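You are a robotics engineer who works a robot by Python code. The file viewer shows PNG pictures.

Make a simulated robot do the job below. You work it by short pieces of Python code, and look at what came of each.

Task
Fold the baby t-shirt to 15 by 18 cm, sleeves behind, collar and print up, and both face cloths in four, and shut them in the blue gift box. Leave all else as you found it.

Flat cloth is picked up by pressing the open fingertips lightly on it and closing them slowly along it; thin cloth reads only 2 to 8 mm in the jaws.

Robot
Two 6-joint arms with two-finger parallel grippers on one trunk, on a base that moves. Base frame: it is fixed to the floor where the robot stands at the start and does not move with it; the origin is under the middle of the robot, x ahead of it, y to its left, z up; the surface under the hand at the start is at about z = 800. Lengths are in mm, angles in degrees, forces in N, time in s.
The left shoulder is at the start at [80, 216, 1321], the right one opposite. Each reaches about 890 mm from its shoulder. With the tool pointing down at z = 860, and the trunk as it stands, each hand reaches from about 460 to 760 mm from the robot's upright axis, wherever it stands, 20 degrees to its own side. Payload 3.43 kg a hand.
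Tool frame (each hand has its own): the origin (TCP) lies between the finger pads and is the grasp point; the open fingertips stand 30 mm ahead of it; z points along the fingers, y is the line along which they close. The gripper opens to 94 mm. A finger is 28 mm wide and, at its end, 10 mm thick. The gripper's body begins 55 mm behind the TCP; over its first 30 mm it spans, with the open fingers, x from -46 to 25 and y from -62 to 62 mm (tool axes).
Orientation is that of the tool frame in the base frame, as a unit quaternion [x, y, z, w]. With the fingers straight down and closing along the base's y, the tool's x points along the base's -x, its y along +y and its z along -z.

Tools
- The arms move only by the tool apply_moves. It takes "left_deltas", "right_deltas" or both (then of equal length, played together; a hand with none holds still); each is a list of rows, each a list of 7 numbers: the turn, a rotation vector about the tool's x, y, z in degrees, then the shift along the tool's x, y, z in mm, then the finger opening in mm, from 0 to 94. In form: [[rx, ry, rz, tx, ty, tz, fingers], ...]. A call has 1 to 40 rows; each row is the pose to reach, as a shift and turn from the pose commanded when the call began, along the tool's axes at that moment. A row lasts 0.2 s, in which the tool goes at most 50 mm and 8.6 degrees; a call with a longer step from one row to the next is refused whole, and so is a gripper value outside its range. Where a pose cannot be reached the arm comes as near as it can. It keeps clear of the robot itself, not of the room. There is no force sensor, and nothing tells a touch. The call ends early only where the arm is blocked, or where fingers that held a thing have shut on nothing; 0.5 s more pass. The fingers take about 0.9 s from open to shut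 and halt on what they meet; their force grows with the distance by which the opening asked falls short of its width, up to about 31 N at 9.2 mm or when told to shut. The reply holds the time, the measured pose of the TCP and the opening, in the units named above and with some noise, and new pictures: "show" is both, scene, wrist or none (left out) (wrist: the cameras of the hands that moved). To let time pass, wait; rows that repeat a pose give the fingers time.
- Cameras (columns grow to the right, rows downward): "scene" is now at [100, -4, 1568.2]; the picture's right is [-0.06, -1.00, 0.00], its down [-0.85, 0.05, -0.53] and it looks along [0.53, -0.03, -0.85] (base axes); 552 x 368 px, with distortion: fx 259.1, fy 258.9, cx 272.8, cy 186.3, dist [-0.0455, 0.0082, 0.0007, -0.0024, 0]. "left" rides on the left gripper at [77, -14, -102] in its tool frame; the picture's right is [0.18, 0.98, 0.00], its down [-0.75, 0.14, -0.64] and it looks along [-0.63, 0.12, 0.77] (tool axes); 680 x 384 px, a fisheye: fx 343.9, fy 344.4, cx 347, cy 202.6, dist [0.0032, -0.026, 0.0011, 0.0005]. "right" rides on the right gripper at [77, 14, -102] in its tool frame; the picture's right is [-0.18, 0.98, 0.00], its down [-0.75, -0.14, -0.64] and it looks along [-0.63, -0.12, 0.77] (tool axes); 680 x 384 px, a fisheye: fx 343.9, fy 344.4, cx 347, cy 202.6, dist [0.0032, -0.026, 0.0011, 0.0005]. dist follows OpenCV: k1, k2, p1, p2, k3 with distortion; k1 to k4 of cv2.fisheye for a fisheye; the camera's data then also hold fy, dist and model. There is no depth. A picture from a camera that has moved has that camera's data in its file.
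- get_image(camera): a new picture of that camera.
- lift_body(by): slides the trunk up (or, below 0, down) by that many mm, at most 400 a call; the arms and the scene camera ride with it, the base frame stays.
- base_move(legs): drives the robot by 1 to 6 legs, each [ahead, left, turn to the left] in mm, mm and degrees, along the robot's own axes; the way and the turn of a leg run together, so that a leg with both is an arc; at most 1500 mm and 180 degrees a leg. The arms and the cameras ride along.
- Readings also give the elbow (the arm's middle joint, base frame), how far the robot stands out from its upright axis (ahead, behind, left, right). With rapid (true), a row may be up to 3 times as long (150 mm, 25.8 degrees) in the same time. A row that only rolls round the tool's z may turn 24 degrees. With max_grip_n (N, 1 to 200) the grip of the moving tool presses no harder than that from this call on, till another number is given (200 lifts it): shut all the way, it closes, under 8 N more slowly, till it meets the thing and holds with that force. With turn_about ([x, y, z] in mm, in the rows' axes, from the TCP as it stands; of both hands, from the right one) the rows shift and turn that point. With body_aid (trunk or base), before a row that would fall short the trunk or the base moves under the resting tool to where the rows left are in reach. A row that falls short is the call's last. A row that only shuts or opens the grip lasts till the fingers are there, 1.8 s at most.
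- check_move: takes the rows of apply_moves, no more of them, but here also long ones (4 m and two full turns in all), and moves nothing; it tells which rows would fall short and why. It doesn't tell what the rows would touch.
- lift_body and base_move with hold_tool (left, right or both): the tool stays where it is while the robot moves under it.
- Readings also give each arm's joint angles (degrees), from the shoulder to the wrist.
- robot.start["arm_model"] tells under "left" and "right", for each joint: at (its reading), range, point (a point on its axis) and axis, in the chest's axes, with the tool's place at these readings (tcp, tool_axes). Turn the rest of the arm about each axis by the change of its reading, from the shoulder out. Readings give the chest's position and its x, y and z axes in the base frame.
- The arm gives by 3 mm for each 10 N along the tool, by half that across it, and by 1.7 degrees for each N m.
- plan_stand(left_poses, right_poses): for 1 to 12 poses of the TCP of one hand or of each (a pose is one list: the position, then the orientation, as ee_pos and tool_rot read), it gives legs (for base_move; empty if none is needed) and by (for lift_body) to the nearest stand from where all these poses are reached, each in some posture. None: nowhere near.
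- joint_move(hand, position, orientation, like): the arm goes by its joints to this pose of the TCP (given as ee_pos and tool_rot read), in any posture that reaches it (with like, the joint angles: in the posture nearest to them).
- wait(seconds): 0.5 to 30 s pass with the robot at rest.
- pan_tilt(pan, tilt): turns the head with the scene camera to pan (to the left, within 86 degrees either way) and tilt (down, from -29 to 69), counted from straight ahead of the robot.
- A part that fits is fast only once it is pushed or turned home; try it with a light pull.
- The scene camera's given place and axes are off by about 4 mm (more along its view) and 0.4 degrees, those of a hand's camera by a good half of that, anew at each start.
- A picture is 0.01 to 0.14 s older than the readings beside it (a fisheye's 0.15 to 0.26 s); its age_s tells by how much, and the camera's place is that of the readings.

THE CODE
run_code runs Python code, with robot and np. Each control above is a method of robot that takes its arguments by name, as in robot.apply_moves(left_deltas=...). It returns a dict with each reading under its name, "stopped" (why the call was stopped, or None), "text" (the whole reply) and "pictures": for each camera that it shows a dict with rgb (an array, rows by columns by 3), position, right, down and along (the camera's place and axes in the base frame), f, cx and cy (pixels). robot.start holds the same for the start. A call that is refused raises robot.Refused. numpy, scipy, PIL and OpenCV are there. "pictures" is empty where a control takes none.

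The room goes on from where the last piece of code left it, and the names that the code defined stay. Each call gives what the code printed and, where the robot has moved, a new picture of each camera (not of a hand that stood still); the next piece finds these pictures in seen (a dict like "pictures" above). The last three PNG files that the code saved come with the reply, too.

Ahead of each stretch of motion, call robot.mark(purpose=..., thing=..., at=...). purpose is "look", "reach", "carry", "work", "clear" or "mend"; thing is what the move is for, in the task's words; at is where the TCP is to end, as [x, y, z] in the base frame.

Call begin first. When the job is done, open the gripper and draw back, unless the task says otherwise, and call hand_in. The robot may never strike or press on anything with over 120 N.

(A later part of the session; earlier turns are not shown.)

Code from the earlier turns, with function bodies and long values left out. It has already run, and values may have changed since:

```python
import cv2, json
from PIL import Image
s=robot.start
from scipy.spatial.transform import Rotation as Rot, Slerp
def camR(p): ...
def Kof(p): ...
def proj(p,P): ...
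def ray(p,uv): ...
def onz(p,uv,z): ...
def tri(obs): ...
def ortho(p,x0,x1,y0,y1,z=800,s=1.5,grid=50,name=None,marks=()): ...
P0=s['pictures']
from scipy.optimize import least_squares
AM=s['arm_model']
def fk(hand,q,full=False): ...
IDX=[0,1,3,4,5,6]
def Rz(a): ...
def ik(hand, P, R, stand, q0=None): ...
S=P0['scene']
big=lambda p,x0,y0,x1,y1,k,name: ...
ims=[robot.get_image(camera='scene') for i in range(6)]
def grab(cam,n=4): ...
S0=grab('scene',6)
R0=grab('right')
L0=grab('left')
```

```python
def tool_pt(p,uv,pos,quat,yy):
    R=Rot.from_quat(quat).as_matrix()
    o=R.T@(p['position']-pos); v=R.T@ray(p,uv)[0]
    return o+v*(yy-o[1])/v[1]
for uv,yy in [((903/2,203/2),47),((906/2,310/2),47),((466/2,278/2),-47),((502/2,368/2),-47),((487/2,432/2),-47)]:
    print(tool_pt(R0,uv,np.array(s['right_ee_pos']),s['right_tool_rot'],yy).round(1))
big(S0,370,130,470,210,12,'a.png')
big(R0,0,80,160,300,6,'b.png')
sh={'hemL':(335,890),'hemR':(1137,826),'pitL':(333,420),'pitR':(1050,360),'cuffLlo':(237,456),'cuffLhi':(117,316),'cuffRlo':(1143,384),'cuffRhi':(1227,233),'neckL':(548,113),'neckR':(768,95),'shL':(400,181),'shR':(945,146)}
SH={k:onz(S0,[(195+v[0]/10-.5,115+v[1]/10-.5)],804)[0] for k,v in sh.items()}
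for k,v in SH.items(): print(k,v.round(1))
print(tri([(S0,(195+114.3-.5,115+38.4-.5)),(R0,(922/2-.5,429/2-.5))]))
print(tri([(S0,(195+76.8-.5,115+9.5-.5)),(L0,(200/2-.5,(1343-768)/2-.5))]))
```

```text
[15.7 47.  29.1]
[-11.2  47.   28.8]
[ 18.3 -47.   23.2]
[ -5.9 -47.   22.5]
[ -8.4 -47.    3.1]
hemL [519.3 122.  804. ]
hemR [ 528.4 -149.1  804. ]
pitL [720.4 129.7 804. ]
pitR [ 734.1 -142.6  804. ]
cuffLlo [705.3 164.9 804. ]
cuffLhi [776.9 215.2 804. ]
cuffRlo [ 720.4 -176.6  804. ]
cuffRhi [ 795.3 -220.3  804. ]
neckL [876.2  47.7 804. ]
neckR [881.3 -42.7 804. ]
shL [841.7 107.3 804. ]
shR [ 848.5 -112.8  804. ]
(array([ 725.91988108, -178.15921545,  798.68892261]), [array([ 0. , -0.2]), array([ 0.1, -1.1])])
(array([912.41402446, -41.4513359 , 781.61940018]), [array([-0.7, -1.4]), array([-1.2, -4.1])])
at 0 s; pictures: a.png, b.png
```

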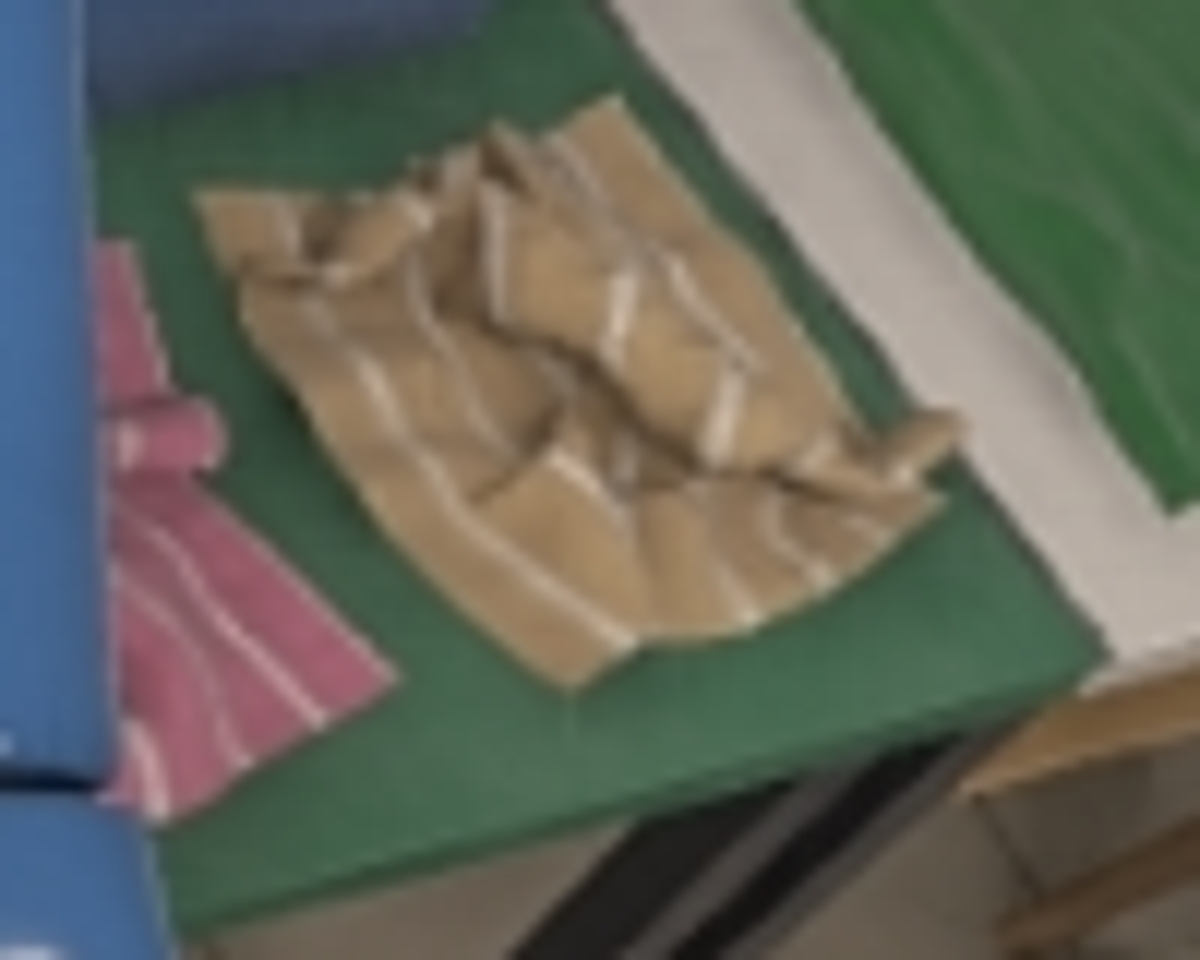

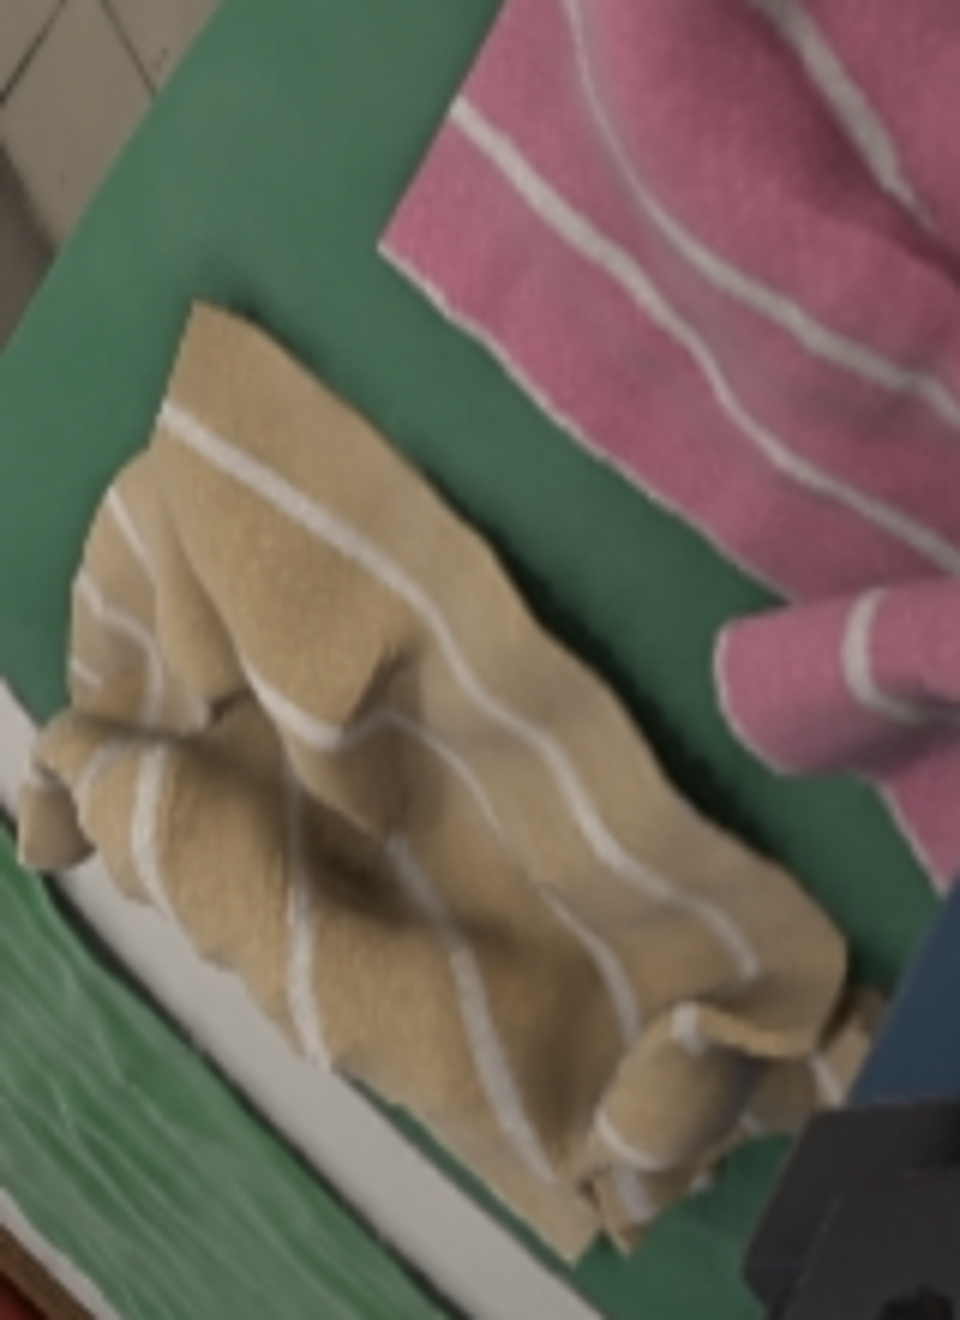

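```python
O=(SH['hemL']+SH['hemR'])[:2]/2; ang=2.4
ea=np.array([np.cos(np.radians(ang)),np.sin(np.radians(ang))]); eb=np.array([-ea[1],ea[0]])
def sp(a,b,z): return np.r_[O+a*ea+b*eb,z]
for k,v in SH.items(): print(k,round((v[:2]-O)@ea),round((v[:2]-O)@eb),end='; ')
RD=np.diag([-1.,1,-1])
def ori(yaw,pitch=0,roll=0):
    # yaw about z; pitch>0: fingers point ahead; roll>0: fingers point to the left
    return Rz(yaw)@Rot.from_euler('x',roll,degrees=True).as_matrix()@Rot.from_euler('y',-pitch,degrees=True).as_matrix()@RD
print(ori(0,30,0)[:,2],ori(0,0,30)[:,2])
def ikc(hand,P,R,stand):
    # closed form; returns q, margin(deg), points
    B=Rz(stand[2]); c=np.array([stand[0],stand[1],stand[3]])
    Pl=B.T@(np.array(P,float)-c); Rl=B.T@R
    sg=1 if hand=='left' else -1
    sh=np.array([79.6,215.6*sg,0]); W=Pl-205*Rl[:,2]; d=W-sh
    az=np.arctan2(d[1],d[0]); r=np.hypot(d[0],d[1]); D=np.linalg.norm(d)
    L1,L2=364.2,319.7
    if D>L1+L2-2: return None,-(D-L1-L2+2),None
    el=np.arctan2(d[2],r); al=np.arccos(np.clip((L1*L1+D*D-L2*L2)/(2*L1*D),-1,1))
    h=np.array([np.cos(az),np.sin(az),0]); up=np.array([0,0,1.])
    u=h*np.cos(el-al)+up*np.sin(el-al); E=sh+L1*u
    f=(W-E)/L2; fe=np.arctan2(f[2],f@h)
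    q=np.zeros(7); q[0]=np.degrees(az)*sg
    q[1]=np.degrees(el-al)+90-5.95
    fa=fe+np.radians(6.6)
    q[3]=np.degrees(fa)+90-q[1]
    ax=h*np.cos(fa)+up*np.sin(fa)
    q[5]=-np.degrees(np.arccos(np.clip(ax@Rl[:,2],-1,1)))
    mg=min(115+q[5],147-q[3],107-abs(q[0]),(L1+L2-D)/2)
    pts=np.array([sh,E,W,Pl-70*Rl[:,2],Pl+30*Rl[:,2]])
    return q,mg,pts@B.T+c
print(ikc('left',s['left_ee_pos'],RD,(0,0,0,1321))[:2],ikc('right',s['right_ee_pos'],RD,(0,0,0,1321))[:2])
def segd(p1,q1,p2,q2):
    t=np.linspace(0,1,12)[:,None]
    A=p1+(q1-p1)*t;B=p2+(q2-p2)*t
    return np.min(np.linalg.norm(A[:,None]-B[None],axis=2))
RAD=[55,42,48,20]
def armgap(a,b):
    return min(segd(a[i],a[i+1],b[j],b[j+1])-RAD[i]-RAD[j] for i in range(4) for j in range(4))
def tv(x,y): return (x-352)*.9765+(y-182)*.2156
def tu(x,y): return (x-352)*.2156-(y-182)*.9765
def evalstand(st,pairs):
    mg=1e9;gp=1e9
    for (PL,RL),(PR,RR) in pairs:
        ql,ml,a=ikc('left',PL,RL,st);qr,mr,b=ikc('right',PR,RR,st)
        mg=min(mg,ml,mr)
        if mg<0: return mg,-999
        gp=min(gp,armgap(a,b))
    return mg,gp
def tipto(tip,R): return (np.array(tip,float)-30*R[:,2],R)
import itertools
def foldpairs(sg,pf,tilt):
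    out=[]
    for (bn,bf,zn,zf,ro) in [(120,195,800,800,0),(72,72,840,900,tilt/2),(30,-40,810,810,tilt)]:
        out.append((tipto(sp(25,sg*bn,zn),ori(ang,0,sg*ro)),tipto(sp(240,sg*bf,zf),ori(ang,pf,sg*ro))))
    return out
for pf,tilt in [(0,0),(0,25),(15,25)]:
    res=[]
    pairs=foldpairs(1,pf,tilt)+foldpairs(-1,pf,tilt)
    for y in range(-550,-50,50):
      for v in (-270,-310,-350):
        x=352+(v-(y-182)*.2156)/.9765
        for hd in range(10,65,10):
          for z in (1200,1260,1321,1380):
            m,g=evalstand((x,y,hd,z),pairs)
            if m>0: res.append((round(min(m*5,g)),round(m,1),round(g),round(x),y,hd,z))
    res.sort(reverse=True);print(pf,tilt,res[:6])
```

```text
hemL 1 136; hemR -1 -136; pitL 202 135; pitR 205 -138; cuffLlo 189 171; cuffLhi 262 218; cuffRlo 190 -171; cuffRhi 263 -218; neckL 355 46; neckR 356 -44; shL 323 107; shR 320 -113; [ 0.5        0.        -0.8660254] [ 0.         0.5       -0.8660254]
(array([   6.18765884,   27.08412109,    0.        ,   87.89938022,
          0.        , -114.98350132,    0.        ]), np.float64(0.0164986842492425)) (array([   4.22822562,   29.64425096,    0.        ,   83.70878508,
          0.        , -113.35303604,    0.        ]), np.float64(1.646963956297924))
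0 0 [(-37, np.float64(0.7), -37, 149, -150, 50, 1380), (-48, np.float64(2.2), -48, 138, -100, 40, 1380), (-60, np.float64(0.4), -60, 138, -100, 50, 1380)]
0 25 [(-15, np.float64(0.2), -15, 138, -100, 40, 1380)]
15 25 [(-7, np.float64(7.1), -7, 171, -250, 60, 1380), (-13, np.float64(8.6), -13, 160, -200, 50, 1380), (-14, np.float64(0.7), -14, 160, -200, 40, 1321), (-20, np.float64(8.4), -20, 160, -200, 60, 1380), (-20, np.float64(6.7), -20, 149, -150, 40, 1380), (-21, np.float64(0.6), -21, 130, -250, 60, 1321)]
at 0 s; pictures: none, as the robot has not moved
```

```python
RAD=[52,38,42,20]
def foldpairs(sg,pn,pf,tilt,swap=False):
    out=[]
    for (bn,bf,zn,zf,ro) in [(120,195,800,800,0),(72,72,840,900,tilt/2),(30,-40,810,810,tilt)]:
        n=tipto(sp(22,sg*bn,zn),ori(ang,pn,sg*ro));f=tipto(sp(245,sg*bf,zf),ori(ang,pf,sg*ro))
        out.append((f,n) if swap else (n,f))
    return out
def search(pairs,ys,hds,zs=(1260,1321,1380,1440),vs=(-270,-320,-370)):
    res=[]
    for y in ys:
      for v in vs:
        x=352+(v-(y-182)*.2156)/.9765
        for hd in hds:
          for z in zs:
            m,g=evalstand((x,y,hd,z),pairs)
            if m>0: res.append((round(min(m*10,g)),round(float(m),1),round(g),round(x),y,hd,z))
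    res.sort(reverse=True);return res[:3]
for pn,pf,tilt in [(0,0,0),(0,15,0),(15,15,0),(0,0,25),(15,15,25),(15,25,25)]:
    print(pn,pf,tilt)
    for sg in (1,-1):
        print('  ',sg,search(foldpairs(sg,pn,pf,tilt),range(-550,0,50),range(20,75,10)))
    print('   both',search(foldpairs(1,pn,pf,tilt)+foldpairs(-1,pn,pf,tilt),range(-550,0,50),range(20,75,10)))
```

```text
0 0 0
   1 [(47, 5.2, 47, 160, -200, 60, 1380), (44, 6.1, 44, 149, -150, 50, 1380), (28, 2.9, 28, 160, -200, 70, 1380)]
   -1 [(60, 6.0, 67, 204, -400, 60, 1380), (59, 5.9, 72, 215, -450, 70, 1380), (46, 5.7, 46, 142, -350, 60, 1380)]
   both [(-15, 0.1, -15, 160, -200, 60, 1380), (-25, 1.0, -25, 149, -150, 50, 1380), (-36, 1.9, -36, 138, -100, 40, 1380)]
0 15 0
   1 [(28, 5.6, 28, 193, -350, 70, 1321), (24, 6.6, 24, 182, -300, 60, 1321), (23, 2.9, 23, 160, -200, 60, 1440)]
   -1 [(32, 6.3, 32, 226, -500, 70, 1321), (28, 6.7, 28, 215, -450, 60, 1321), (26, 11.5, 26, 215, -450, 70, 1380)]
   both [(3, 1.9, 3, 193, -350, 70, 1321), (-2, 2.5, -2, 182, -300, 60, 1321), (-10, 3.4, -10, 171, -250, 50, 1321)]
15 15 0
   1 [(78, 8.2, 78, 182, -300, 70, 1380), (72, 8.6, 72, 171, -250, 60, 1380), (67, 7.7, 67, 160, -200, 50, 1380)]
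   -1 [(80, 13.5, 80, 215, -450, 70, 1380), (76, 16.3, 76, 204, -400, 70, 1440), (74, 14.0, 74, 204, -400, 60, 1380)]
   both [(30, 8.2, 30, 182, -300, 70, 1380), (26, 3.4, 26, 171, -250, 50, 1321), (25, 2.5, 35, 182, -300, 60, 1321)]
0 0 25
   1 [(44, 4.4, 45, 160, -200, 50, 1321), (40, 4.0, 51, 171, -250, 60, 1321), (39, 3.9, 56, 182, -300, 70, 1321)]
   -1 [(11, 1.3, 11, 149, -150, 50, 1440), (4, 0.4, 20, 149, -150, 40, 1380), (-6, 0.6, -6, 138, -100, 40, 1380)]
   both [(-6, 0.6, -6, 138, -100, 40, 1380), (-31, 1.4, -31, 127, -50, 40, 1380)]
15 15 25
   1 [(77, 8.2, 77, 182, -300, 70, 1380), (70, 8.6, 70, 171, -250, 60, 1380), (66, 12.7, 66, 182, -300, 70, 1321)]
   -1 [(69, 6.9, 70, 182, -300, 60, 1380), (62, 8.3, 62, 171, -250, 50, 1380), (60, 6.0, 76, 193, -350, 70, 1380)]
   both [(52, 6.5, 52, 182, -300, 70, 1380), (43, 7.5, 43, 171, -250, 60, 1380), (33, 7.7, 33, 160, -200, 50, 1380)]
15 25 25
   1 [(54, 6.0, 54, 193, -350, 60, 1260), (53, 10.5, 53, 193, -350, 70, 1321), (48, 12.8, 48, 182, -300, 70, 1380)]
   -1 [(49, 13.3, 49, 193, -350, 70, 1380), (49, 7.6, 49, 182, -300, 70, 1440), (47, 5.8, 47, 153, -400, 70, 1321)]
   both [(36, 4.3, 36, 193, -350, 70, 1321), (34, 12.8, 34, 182, -300, 70, 1380), (31, 5.4, 31, 182, -300, 60, 1321)]
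at 0 s; pictures: none, as the robot has not moved
```

```python
def foldpairs(sg,p0,p1,tilt):
    out=[]
    for (bn,bf,zn,zf,ro,p) in [(120,186,800,800,0,p0),(72,72,840,890,tilt/2,(p0+p1)/2),(25,-30,810,810,tilt,p1)]:
        n=tipto(sp(20,sg*bn,zn),ori(ang,p,sg*ro));f=tipto(sp(245,sg*bf,zf),ori(ang,p,sg*ro))
        out.append((n,f))
    return out
for p0,p1,tilt in [(0,15,25),(6,15,25)]:
    print(p0,p1,tilt)
    rows=[]
    for y in range(-400,-100,25):
      for v in (-270,-295):
        x=352+(v-(y-182)*.2156)/.9765
        for hd in (45,50,55,60):
            best=[]
            for sg in (1,-1):
                pr=foldpairs(sg,p0,p1,tilt)
                b=max((round(min(m*10,g)),round(float(m),1),round(g),z) for z in (1290,1321,1350,1380,1410,1440) for m,g in [evalstand((x,y,hd,z),pr)])
                best.append(b)
            rows.append((min(best[0][0],best[1][0]),round(x),y,hd,best))
    rows.sort(reverse=True)
    for r in rows[:4]: print(r)
    for i in (0,1):
        print(' single',i,sorted([r for r in rows if r[3]<=50],key=lambda r:-r[4][i][0])[:2])
```

```text
0 15 25
(46, 176, -275, 60, [(59, 6.1, 59, 1290), (46, 8.4, 46, 1410)])
(42, 171, -250, 55, [(56, 6.3, 56, 1290), (42, 9.0, 42, 1410)])
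(38, 165, -225, 50, [(52, 6.6, 52, 1290), (38, 9.7, 38, 1410)])
(37, 171, -250, 60, [(54, 9.7, 54, 1321), (37, 9.1, 37, 1440)])
 single 0 [(38, 165, -225, 50, [(52, 6.6, 52, 1290), (38, 9.7, 38, 1410)]), (34, 160, -200, 45, [(49, 5.9, 49, 1290), (34, 10.2, 34, 1410)])]
 single 1 [(-999, 176, -275, 50, [(-999, -15.9, -999, 1290), (51, 5.1, 62, 1380)]), (10, 171, -250, 50, [(10, 1.0, 66, 1290), (49, 4.9, 50, 1380)])]
6 15 25
(58, 176, -275, 55, [(67, 8.4, 67, 1290), (58, 6.0, 58, 1380)])
(56, 182, -300, 60, [(70, 8.8, 70, 1290), (56, 5.6, 63, 1410)])
(53, 171, -250, 50, [(64, 7.7, 64, 1290), (53, 6.8, 53, 1380)])
(50, 176, -275, 60, [(66, 10.6, 66, 1321), (50, 10.4, 50, 1410)])
 single 0 [(53, 171, -250, 50, [(64, 7.7, 64, 1290), (53, 6.8, 53, 1380)]), (48, 165, -225, 45, [(61, 6.7, 61, 1290), (48, 7.6, 48, 1380)])]
 single 1 [(-999, 176, -275, 50, [(-999, -3.0, -999, 1290), (58, 5.8, 65, 1380)]), (53, 171, -250, 50, [(64, 7.7, 64, 1290), (53, 6.8, 53, 1380)])]
at 0 s; pictures: none, as the robot has not moved
```

```python
ST=dict(s)
def upd(r):
    for k,v in r.items():
        if k not in('pictures','text'): ST[k]=v
    return r
def stand():
    x,y,h=ST['robot x, y, heading']; return (x,y,h,ST['chest position'][2])
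def leg_to(x,y,h):
    x0,y0,h0,_=stand(); th=np.radians(h-h0)
    d=(Rz(h0).T@np.array([x-x0,y-y0,0]))
    k=1 if abs(th)<1e-6 else (th/2)/np.sin(th/2)
    v=k*(Rz(-np.degrees(th)/2)@d)
    return [float(v[0]),float(v[1]),float(h-h0)]
def brief(r):
    print('t',r.get('clock'),'stopped',r.get('stopped'))
    for h in('left','right'): print(' ',h,r.get(h+'_ee_pos'),r.get(h+'_tool_rot'),'gap',r.get(h+'_finger_gap'),r.get(h+'_joint angles'))
    print('  base',r.get('robot x, y, heading'),'chest',r.get('chest position'))
robot.mark(purpose='reach',thing='baby t-shirt',at=[770,-185,860])
r=upd(robot.lift_body(by=80))
r=upd(robot.base_move(legs=[leg_to(168,-237,52)]));print(r['text'])
r=upd(robot.pan_tilt(pan=-38,tilt=58))
S1=grab('scene')
ortho(S1,350,1100,-800,350,s=1.3,name='a.png')
Image.fromarray(S1['rgb']).resize((1656,1104),Image.BICUBIC).save('b.png')
```

```text
clock: 4.5
left_ee_pos: [305.3, 390.9, 991.1]
left_tool_rot: [-0.442, 0.897, 0.0, 0.0]
left_finger_gap: 94.1
left_joint angles: [6.2, 27.1, 0.0, 88.0, 0.0, -115.1, -6.1]
left_elbow: [148.0, 132.0, 1095.0]
right_ee_pos: [731.0, 85.4, 992.6]
right_tool_rot: [-0.441, 0.897, -0.001, 0.0]
right_finger_gap: 94.1
right_joint angles: [4.2, 29.7, 0.0, 83.9, 0.0, -113.6, -4.2]
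right_elbow: [528.0, -143.0, 1104.0]
trunk travel left (down, up): [-732.0, 108.0]
robot x, y, heading: [166.3, -233.8, 52.2]
stands out: [640.0, 370.0, 350.0, 350.0]
chest position: [165.9, -231.7, 1400.8]
chest axes: [[0.6102, 0.7923, 0.0], [-0.7923, 0.6102, -0.001], [-0.0008, 0.0006, 1.0]]
head pan, tilt: [-3.3, 57.9]
at 6 s; pictures: scene, right, left, a.png, b.png
```

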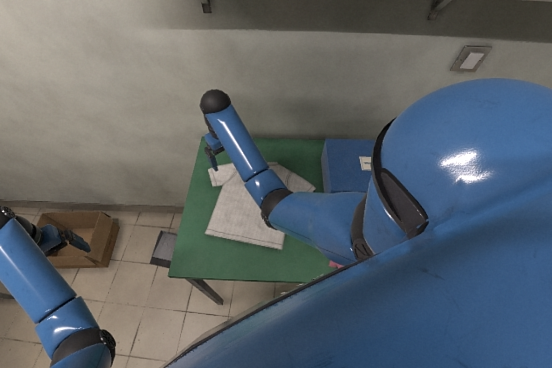

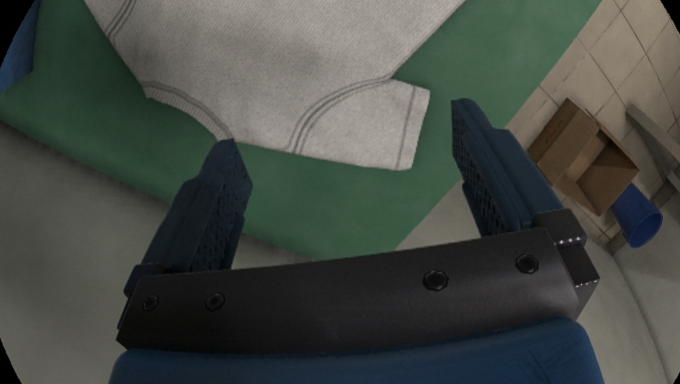

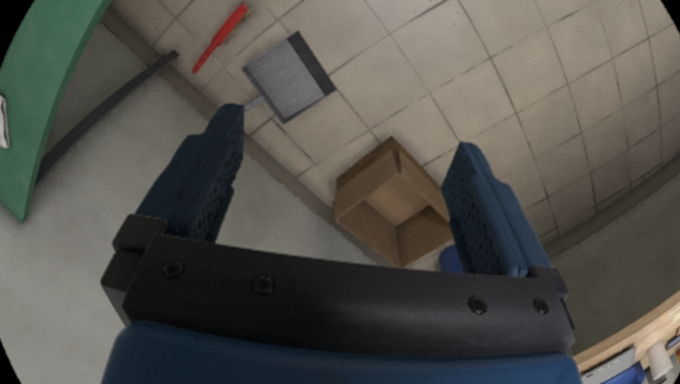

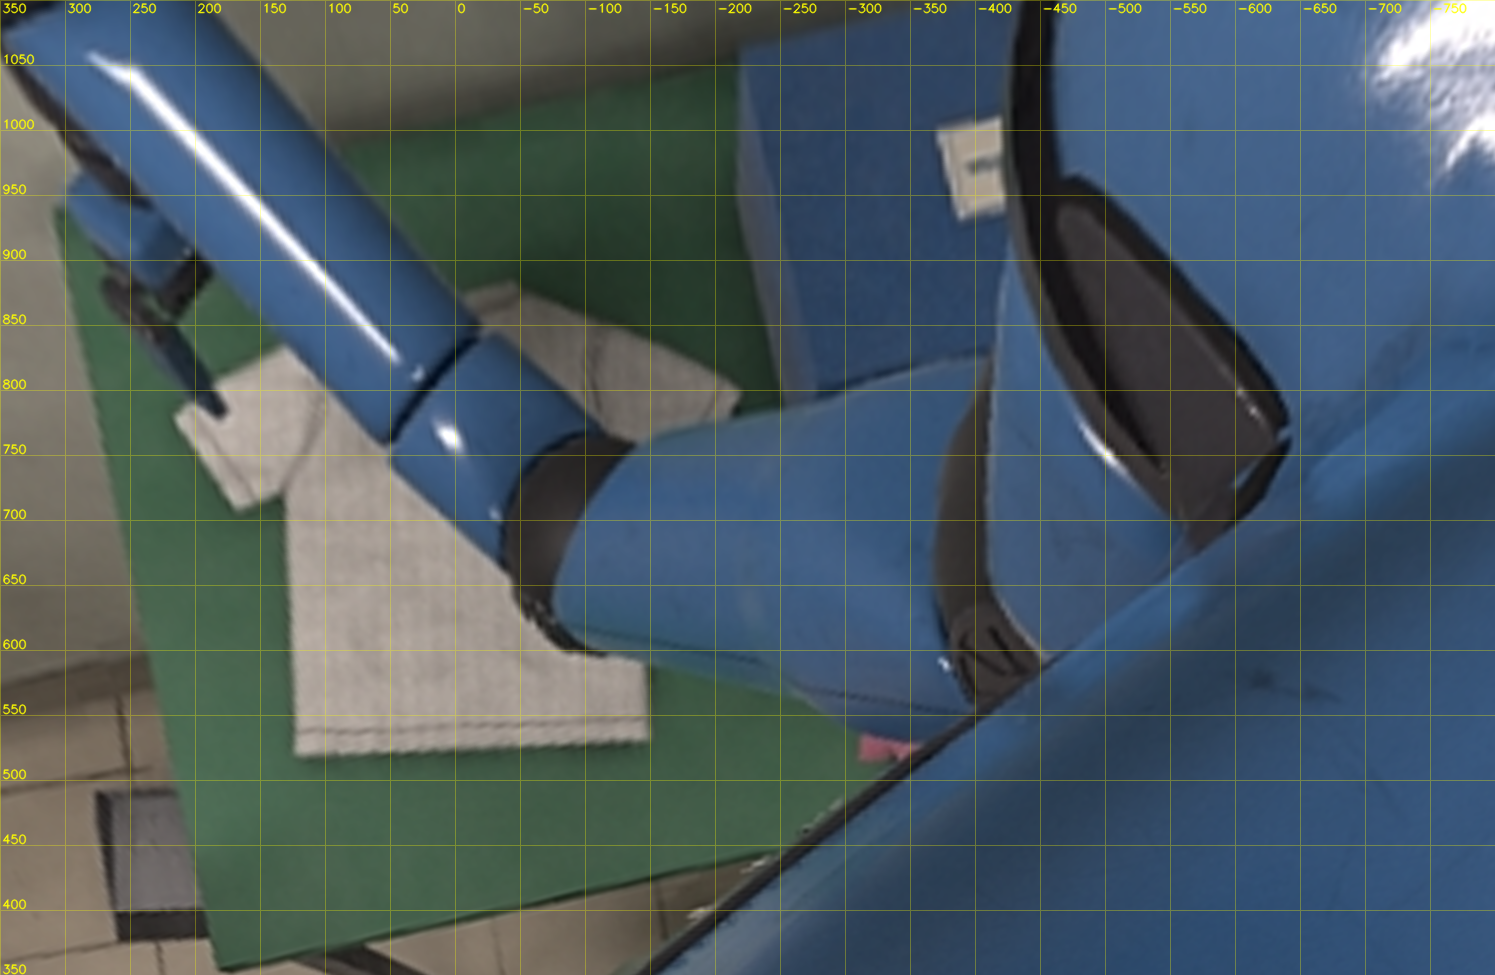

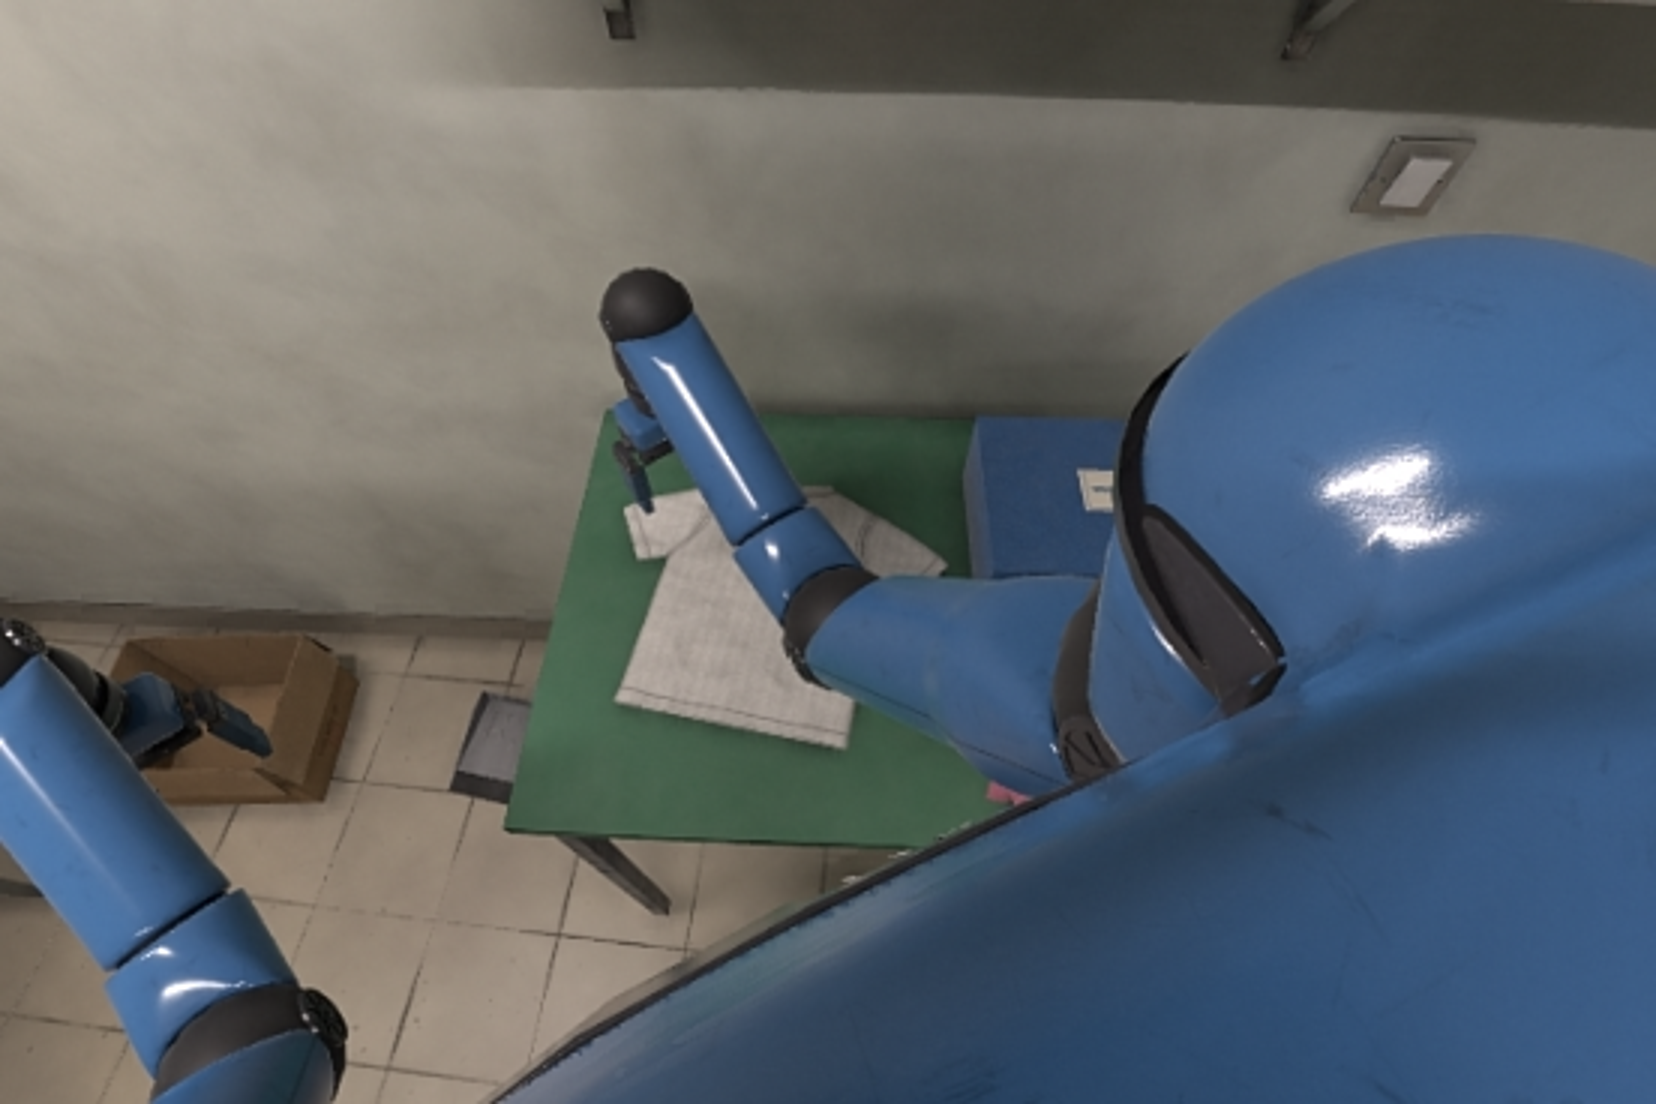

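```python
from scipy.interpolate import CubicHermiteSpline, PchipInterpolator
CMD={}
def meas(h): return np.array(ST[h+'_ee_pos'],float),Rot.from_quat(ST[h+'_tool_rot']).as_matrix()
GR={'left':94.,'right':94.}
def sync(hs=('left','right')):
    for h in hs: CMD[h]=meas(h)
sync()
def interp(ts,Y,n):
    ts=np.array(ts,float);Y=np.array(Y,float)
    d=PchipInterpolator(ts,Y).derivative()(ts) if len(ts)>2 else np.zeros_like(Y)
    d[0]=0;d[-1]=0
    t=np.minimum(np.arange(1,n+1),ts[-1])
    return CubicHermiteSpline(ts,Y,d)(t)
def mk(h,keys,n,start=None):
    # keys: (row, fingertip-centre position, R, opening)
    P0_,R0_=CMD[h] if start is None else start
    ts=[0]+[k[0] for k in keys]
    tips=[P0_+30*R0_[:,2]]+[np.array(k[1],float) for k in keys]
    rv=[np.zeros(3)]+[Rot.from_matrix(R0_.T@k[2]).as_rotvec() for k in keys]
    g=np.interp(np.arange(1,n+1),ts,[GR[h]]+[k[3] for k in keys])
    T=interp(ts,tips,n);V=interp(ts,rv,n)
    rows=[];poses=[]
    for i in range(n):
        R=R0_@Rot.from_rotvec(V[i]).as_matrix();P=T[i]-30*R[:,2]
        rows.append([*np.degrees(V[i]),*(R0_.T@(P-P0_)),float(g[i])]);poses.append((P,R))
    return np.round(rows,3).tolist(),poses
def play(L=None,R=None,check=False,quiet=False,**kw):
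    n=max(k[-1][0] for k in (L,R) if k)
    a={};ps={}
    for h,k in(('left',L),('right',R)):
        if k: a[h+'_deltas'],ps[h]=mk(h,k,n)
    if check:
        for h in ps:
            pp=[CMD[h]]+ps[h]
            print(h,'max step',round(max(np.linalg.norm(pp[i+1][0]-pp[i][0]) for i in range(n)),1),round(max(np.degrees(Rot.from_matrix(pp[i][1].T@pp[i+1][1]).magnitude()) for i in range(n)),1),
              'margins',[int(ikc(h,*p,stand())[1]) for p in ps[h]])
        gs=[]
        for i in range(n):
            A=ikc('left',*(ps['left'][i] if L else CMD['left']),stand())[2];B=ikc('right',*(ps['right'][i] if R else CMD['right']),stand())[2]
            gs.append(int(armgap(A,B)) if A is not None and B is not None else None)
        print('gap',gs)
        r=robot.check_move(**a);print(r['text']);return r
    r=upd(robot.apply_moves(**a,**kw))
    for h in ps:
        CMD[h]=ps[h][-1];GR[h]=a[h+'_deltas'][-1][6]
    if not quiet or r['stopped']: rep(r)
    return r
def rep(r):
    print('t',r['clock'],'stopped',r['stopped'],'chest z',r['chest position'][2])
    for h in('left','right'):
        P,R=meas(h);tip=P+30*R[:,2];ct=CMD[h][0]+30*CMD[h][1][:,2]
        print(' ',h,'tip',tip.round(1),'err',(tip-ct).round(1),'rot err',round(np.degrees(Rot.from_matrix(R.T@CMD[h][1]).magnitude()),1),'gap',r[h+'_finger_gap'],r[h+'_joint angles'])
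    ex=[l for l in r['text'].split('\n') if not any(l.startswith(k) for k in('clock','left_','right_','trunk','robot x','stands','chest','head'))]
    if ex: print(ex)
RS=ori(ang)
KL=[(8,[470,130,915],ori(30,6),70),(16,sp(20,-123,845),RS,32)]
KR=[(8,[770,-90,945],ori(28,10),70),(14,sp(243,-188,850),ori(ang+4),42)]
play(KL,KR,check=True);
```

```text
left max step 51.4 4.7 margins [0, 0, 0, 1, 3, 4, 6, 8, 9, 10, 12, 14, 16, 18, 19, 20]
right max step 30.7 5.3 margins [1, 1, 1, 2, 3, 4, 4, 5, 6, 7, 8, 9, 11, 11, 11, 11]
gap [327, 327, 327, 326, 325, 311, 283, 257, 230, 199, 165, 129, 96, 65, 43, 36]
left hand would fall short: row 14, 15, 16 (row 14: the arm would meet the robot's body; short by 37.0 mm and 4.0 degrees; no clear posture reaches the last pose from here; it does with the base -141.0 mm ahead and -141.0 to the left; with body_aid the robot looks for a place from which the rows are in reach)
at 6 s; pictures: scene
```

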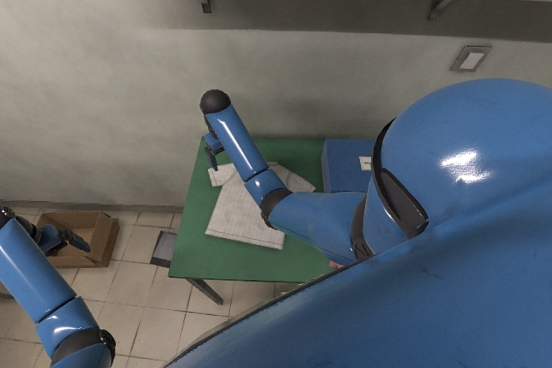

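```python
def check_at(st,pairs,verbose=False):
    cur=stand();B=Rz(cur[2]-st[2]);c0=np.array([st[0],st[1],st[3]]);c1=np.array([cur[0],cur[1],cur[3]])
    a={}
    for i,h in enumerate(('left','right')):
        rows=[]
        P0_,R0_=CMD[h]
        for pr in pairs:
            if pr[i] is None: continue
            P,R=pr[i];P=B@(P-c0)+c1;R=B@R
            rows.append([*np.degrees(Rot.from_matrix(R0_.T@R).as_rotvec()),*(R0_.T@(P-P0_)),40])
        if rows: a[h+'_deltas']=np.round(rows,2).tolist()
    r=robot.check_move(**a)
    return r['text']
c=stand()
for z in (1290,1320):
    pr=foldpairs(1,0,15,25);print(z,evalstand((*c[:3],z),pr),check_at((*c[:3],z),pr))
pr=foldpairs(-1,0,15,25)
for st in [(176,-275,50,1380),(185,-320,50,1380),(150,-350,50,1350),(195,-360,50,1350),(204,-400,55,1350),(170,-400,52,1340),(190,-430,52,1320)]:
    print(st,round(tv(*st[:2])),evalstand(st,pr),check_at(st,pr)[:170])
```

```text
1290 (np.float64(6.383210963466055), np.float64(52.88391239488436)) left hand would fall short: row 3 (row 3: the arm would meet the robot's body; short by 9.0 mm and 2.0 degrees; no clear posture reaches the last pose from here; it does with the base -71.0 mm ahead and -71.0 to the left; it does with the tool turned by [-15.0, 1.0, -4.0] degrees about the base axes; with body_aid the robot looks for a place from which the rows are in reach)
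1320 (np.float64(3.6223497341318307), np.float64(61.07132942978649)) left hand would fall short: row 3 (row 3: the arm would meet the robot's body; short by 9.0 mm and 2.0 degrees; no clear posture reaches the last pose from here; it does with the base -71.0 mm ahead and -71.0 to the left; it does with the tool turned by [-15.0, 1.0, -4.0] degrees about the base axes; with body_aid the robot looks for a place from which the rows are in reach)
(176, -275, 50, 1380) -270 (np.float64(5.178434978926589), np.float64(61.74804562760423)) every row is in reach
(185, -320, 50, 1380) -271 (np.float64(-19.079956047295468), -999) right hand would fall short: row 3 (row 3: the arm is stretched; short by 14.0 mm and 1.0 degrees; the last pose is in reach with the trunk moved by -150.0 mm; with body_
(150, -350, 50, 1350) -312 (np.float64(-42.45287109784249), -999) right hand would fall short: row 3 (row 3: the arm is stretched; short by 37.0 mm and 4.0 degrees; the last pose is in reach with the trunk moved by -100.0 mm; with body_
(195, -360, 50, 1350) -270 (np.float64(-30.489052860877678), -999) right hand would fall short: row 3 (row 3: the arm is stretched; short by 24.0 mm and 2.0 degrees; the last pose is in reach with the trunk moved by -100.0 mm; with body_
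(204, -400, 55, 1350) -270 (np.float64(-41.083042162193124), -999) right hand would fall short: row 3 (row 3: the arm is stretched; short by 33.0 mm and 4.0 degrees; the last pose is in reach with the trunk moved by -100.0 mm; with body_
(170, -400, 52, 1340) -303 (np.float64(-60.84097207910736), -999) right hand would fall short: row 3 (row 3: the arm is stretched; short by 54.0 mm and 6.0 degrees; the last pose is in reach with the trunk moved by -200.0 mm; with body_
(190, -430, 52, 1320) -290 (np.float64(-68.59621100452534), -999) right hand would fall short: row 3 (row 3: the arm is stretched; short by 60.0 mm and 7.0 degrees; the last pose is in reach with the trunk moved by -250.0 mm; with body_
at 6 s; pictures: scene
```

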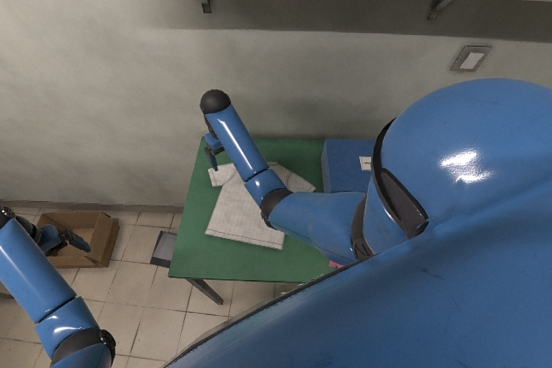

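```python
n=tipto(sp(20,-120,800),RS); 
for f in [tipto(sp(245,-186,800),RS),tipto([800,-450,900],ori(0,20))]:
    for z in (1340,1400,1440):
        st=(*c[:3],z);print(z,evalstand(st,[(n,f)]),ikc('left',*n,st)[0].round(),check_at(st,[(tipto([470,130,915],ori(30,6)),f),(n,f)])[:130])
print()
for pn in (0,6,12):
    n=tipto(sp(20,-120,800),ori(ang,pn)); f=tipto(sp(245,-186,800),RS)
    print(pn,evalstand(c,[(n,f)]),check_at(c,[(tipto([470,130,915],ori(30,6)),f),(n,f)])[:130])
print()
for p1,tl in [(0,0),(0,25),(8,25),(8,15),(15,15),(15,25)]:
    pr=foldpairs(1,0,p1,tl);st=(*c[:3],1300);print(p1,tl,evalstand(st,pr),ikc('left',*pr[2][0],st)[0].round(),check_at(st,pr)[:130])
```

```text
1340 (np.float64(9.819676324564028), np.float64(38.2232801546097)) [-63.  26.   0.  71.   0. -97.   0.] left hand would fall short: row 1, 2 (row 1: joint 5 at its end (1 is at the shoulder); short by 297.0 mm and 22.0 degrees; no cle
1400 (np.float64(20.452626323679908), np.float64(38.29896989988272)) [-63.  27.   0.  59.   0. -86.   0.] left hand would fall short: row 2 (row 2: the arm would meet the robot's body; short by 66.0 mm and 7.0 degrees; no clear posture 
1440 (np.float64(15.39414822562145), np.float64(42.72225148821485)) [-63.  30.   0.  47.   0. -77.   0.] left hand would fall short: row 2 (row 2: the arm would meet the robot's body; short by 66.0 mm and 7.0 degrees; no clear posture 
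1340 (np.float64(11.573843315409846), np.float64(122.47184939246091)) [-63.  26.   0.  71.   0. -97.   0.] left hand would fall short: row 1, 2 (row 1: joint 5 at its end (1 is at the shoulder); short by 298.0 mm and 22.0 degrees; no cle
1400 (np.float64(22.213750431792107), np.float64(120.22293401282982)) [-63.  27.   0.  59.   0. -86.   0.] left hand would fall short: row 2 (row 2: the arm would meet the robot's body; short by 66.0 mm and 7.0 degrees; no clear posture 
1440 (np.float64(15.39414822562145), np.float64(118.94378485305117)) [-63.  30.   0.  47.   0. -77.   0.] left hand would fall short: row 2 (row 2: the arm would meet the robot's body; short by 66.0 mm and 7.0 degrees; no clear posture 

0 (np.float64(20.5974278801271), np.float64(38.331613907771285)) left hand would fall short: row 2 (row 2: the arm would meet the robot's body; short by 66.0 mm and 7.0 degrees; no clear posture 
6 (np.float64(20.5974278801271), np.float64(44.526966965328285)) left hand would fall short: row 2 (row 2: the arm would meet the robot's body; short by 71.0 mm and 7.0 degrees; no clear posture 
12 (np.float64(20.5974278801271), np.float64(51.174742400256946)) left hand would fall short: row 2 (row 2: the arm would meet the robot's body; short by 74.0 mm and 7.0 degrees; no clear posture 

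0 0 (np.float64(-1.1754073775205995), -999) [ -46.   25.    0.   82.    0. -107.    0.] right hand would fall short: row 2 (row 2: joint 5 at its end (1 is at the shoulder); short by 8.0 mm and 0.0 degrees; another pos
0 25 (np.float64(4.083341488235433), np.float64(54.8260622973942)) [ -58.   25.    0.   78.    0. -105.    0.] left hand would fall short: row 3 (row 3: the arm would meet the robot's body; short by 6.0 mm and 1.0 degrees; no clear posture r
8 25 (np.float64(6.038700253280808), np.float64(54.8260622973942)) [ -58.   19.    0.   86.    0. -100.    0.] left hand would fall short: row 3 (row 3: the arm would meet the robot's body; short by 9.0 mm and 2.0 degrees; no clear posture r
8 15 (np.float64(3.55723114791013), np.float64(54.8260622973942)) [ -53.   19.    0.   89.    0. -101.    0.] every row is in reach
15 15 (np.float64(5.3299764917593535), np.float64(54.8260622973942)) [-54.  15.   0.  95.   0. -95.   0.] every row is in reach
15 25 (np.float64(7.7111648320566815), np.float64(54.8260622973942)) [-58.  15.   0.  92.   0. -94.   0.] left hand would fall short: row 3 (row 3: the arm would meet the robot's body; short by 9.0 mm and 2.0 degrees; no clear posture r
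at 6 s; pictures: scene
```

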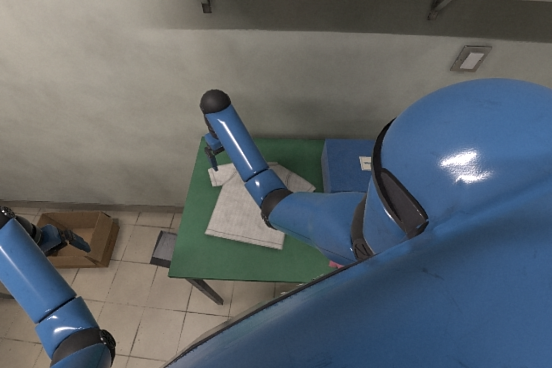

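```python
_ikc=ikc
def ikc(hand,P,R,stand):
    q,m,p=_ikc(hand,P,R,stand)
    if q is not None: m=min(m,q[0]+56)
    return q,m,p
robot.mark(purpose='reach',thing='baby t-shirt',at=[759,184,832])
upd(robot.lift_body(by=-102));sync()
KL=[(5,[425,255,858],ori(30,5),70),(10,sp(20,124,835),RS,32)]
KR=[(10,sp(243,187,835),RS,42)]
r=play(KL,KR,check=True)
if 'every row' in r['text']:
    play(KL,KR)
    L1=grab('left');R1=grab('right')
    ortho(L1,480,680,0,220,z=804,s=4,grid=20,name='a.png');ortho(R1,690,890,60,280,z=804,s=4,grid=20,name='b.png')
```

```text
left max step 48.7 7.3 margins [0, 0, 0, 0, 1, 1, 2, 3, 4, 5]
right max step 15.6 7.4 margins [2, 3, 4, 7, 9, 12, 15, 17, 16, 14]
gap [327, 327, 327, 295, 250, 204, 152, 102, 66, 51]
every row is in reach
t 10.6 stopped None chest z 1298.6
  left tip [538.5 110.9 834.3] err [-0.1 -0.3 -0.7] rot err 0.1 gap 31.8 [-35.7, 28.2, 0.0, 81.6, 0.0, -109.9, -14.3]
  right tip [759.1 183.1 834.2] err [ 0.3 -0.3 -0.8] rot err 0.3 gap 42.2 [0.0, 47.4, 0.0, 47.3, 0.1, -94.9, 50.0]
["left joints allow a turn about the tool's z of: [150.0, -180.0]", "right joints allow a turn about the tool's z of: [120.0, -220.0]"]
at 11 s; pictures: scene, right, left, a.png, b.png
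```

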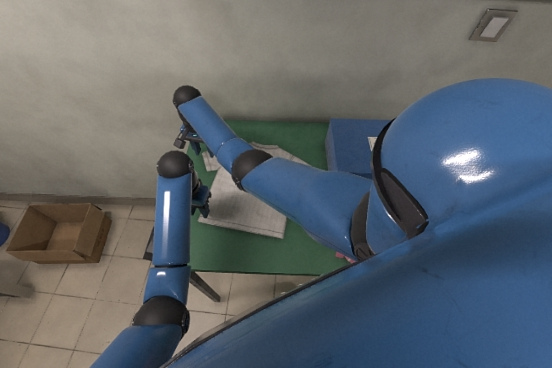

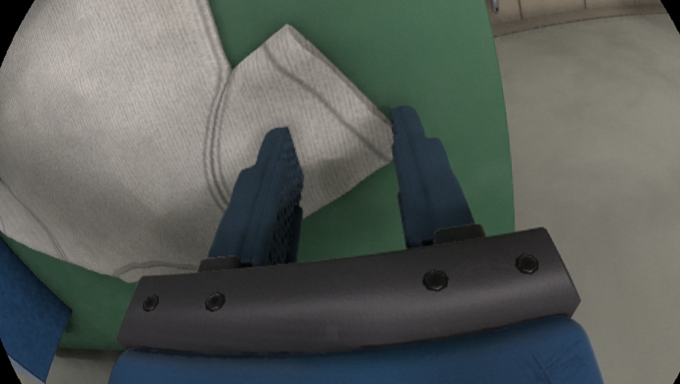

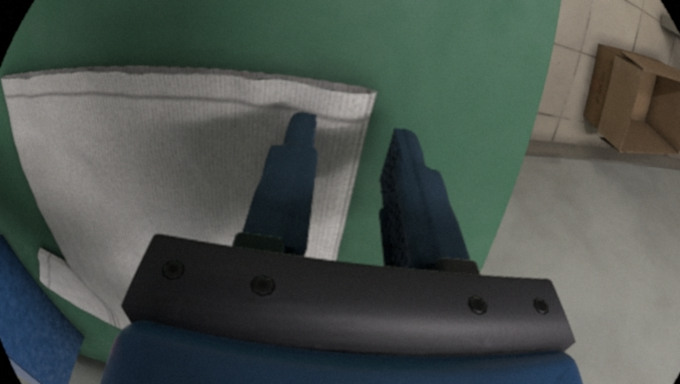

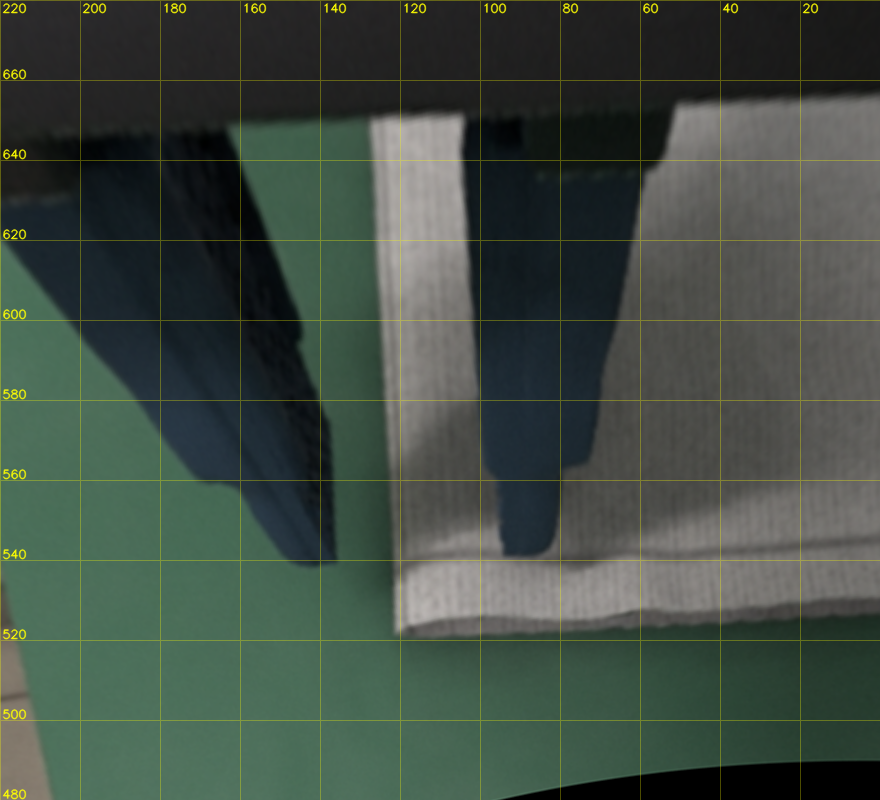

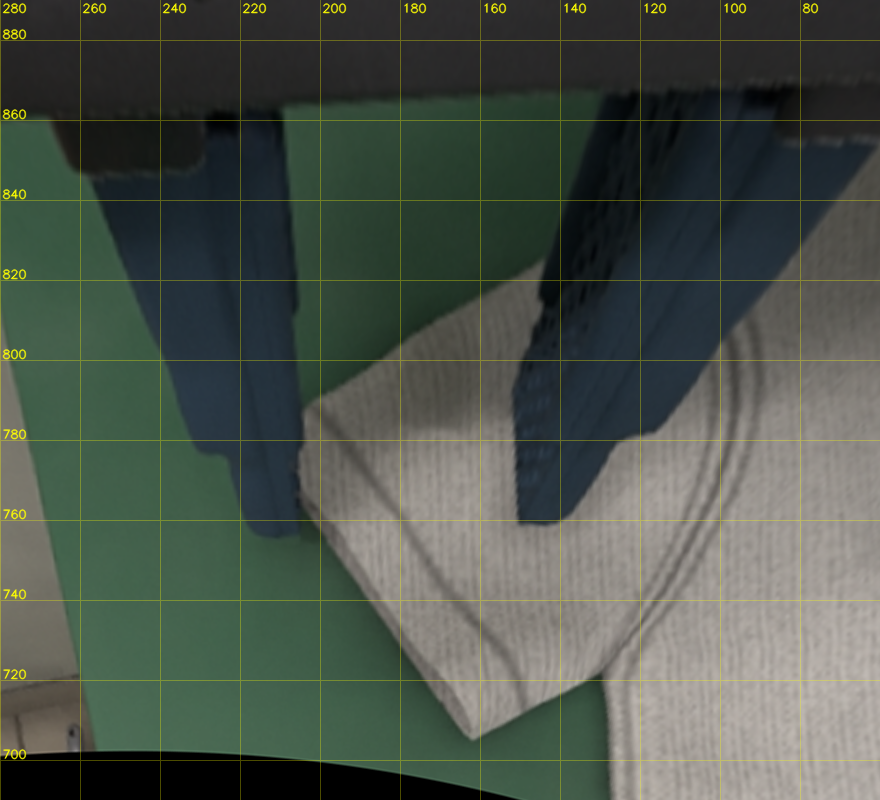

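```python
print(tri([(S0,(195+33.5-.5,115+89-.5)),(S1,(614/3-.5,702/3-.5)),(L1,(376.5,92.5))]))
print(tri([(S0,(195+23.7-.5,115+45.6-.5)),(S1,(637/3-.5,561/3-.5)),(R1,(287.5,24))]))
play([(5,sp(20,123,801),RS,32)],[(5,sp(243,185,801),RS,42)])
```

```text
(array([518.54362906, 121.12142684, 805.87028621]), [array([ 0.2, -0.1]), array([ 0.1, -0.7]), array([ 1.6, -5.1])])
(array([703.07694671, 164.11543613, 806.80160669]), [array([0., 0.]), array([ 0.4, -0.4]), array([ 1.8, -4.2])])
t 12.0 stopped None chest z 1298.9
  left tip [538.  110.1 802.2] err [-0.7 -0.1  1.2] rot err 0.0 gap 31.8 [-35.7, 27.2, 0.0, 77.3, 0.0, -104.5, -14.3]
  right tip [758.6 181.1 802.7] err [-0.3 -0.4  1.7] rot err 0.1 gap 42.2 [0.1, 47.8, 0.0, 40.7, 0.1, -88.6, 49.9]
["left joints allow a turn about the tool's z of: [150.0, -180.0]", "right joints allow a turn about the tool's z of: [120.0, -220.0]"]
at 12 s; pictures: scene, right, left
```

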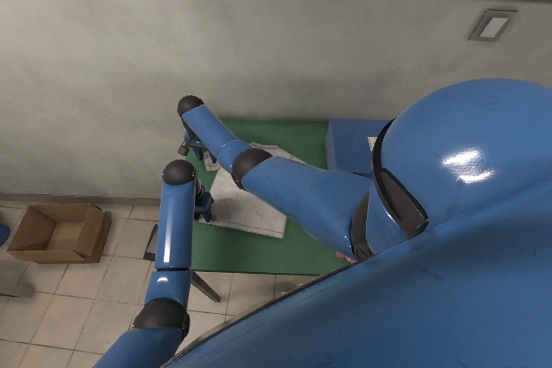

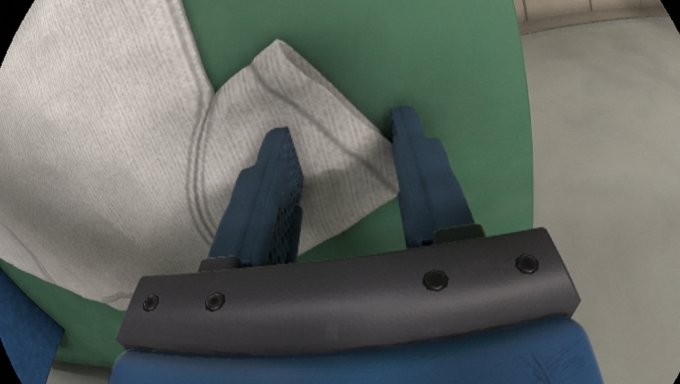

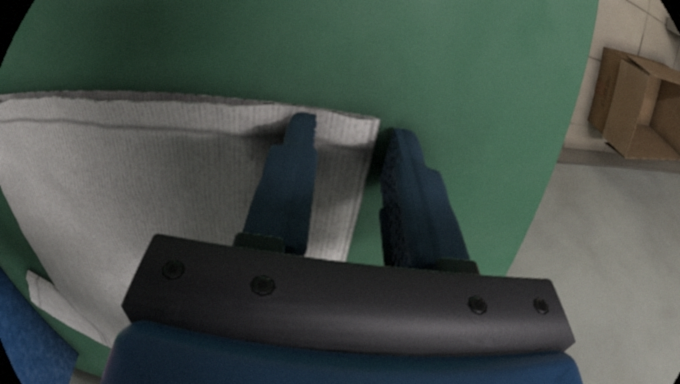

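```python
robot.mark(purpose='work',thing='baby t-shirt',at=[760,163,831])
KL=[(1,sp(20,123,801),RS,27),(4,sp(20,115.5,801),RS,13),(5,sp(20,113,801),RS,0),(7,sp(20,110,801),RS,0)]
KR=[(1,sp(243,185,801),RS,35),(4,sp(243,174.5,801),RS,14),(5,sp(243,171,801),RS,0),(7,sp(243,167,801),RS,0)]
play(KL,KR)
def two(name='a.png',k=2):
    l=grab('left',2);r=grab('right',2)
    Image.fromarray(np.vstack([l['rgb'][:300],r['rgb'][:300]])).resize((680*k,600*k),Image.BICUBIC).save(name);return l,r
L2,R2=two()
```

```text
t 14.2 stopped None chest z 1298.7
  left tip [538.7  97.4 802.1] err [-0.6  0.2  1.1] rot err 0.4 gap 2.6 [-37.1, 26.4, 0.0, 78.6, -0.2, -104.7, -12.9]
  right tip [759.2 164.5 802.7] err [-0.5  1.   1.7] rot err 0.2 gap 4.5 [1.0, 43.6, 0.0, 48.6, 0.0, -92.1, 48.9]
["left joints allow a turn about the tool's z of: [160.0, -180.0]", "right joints allow a turn about the tool's z of: [120.0, -220.0]"]
at 14 s; pictures: scene, right, left, a.png
```

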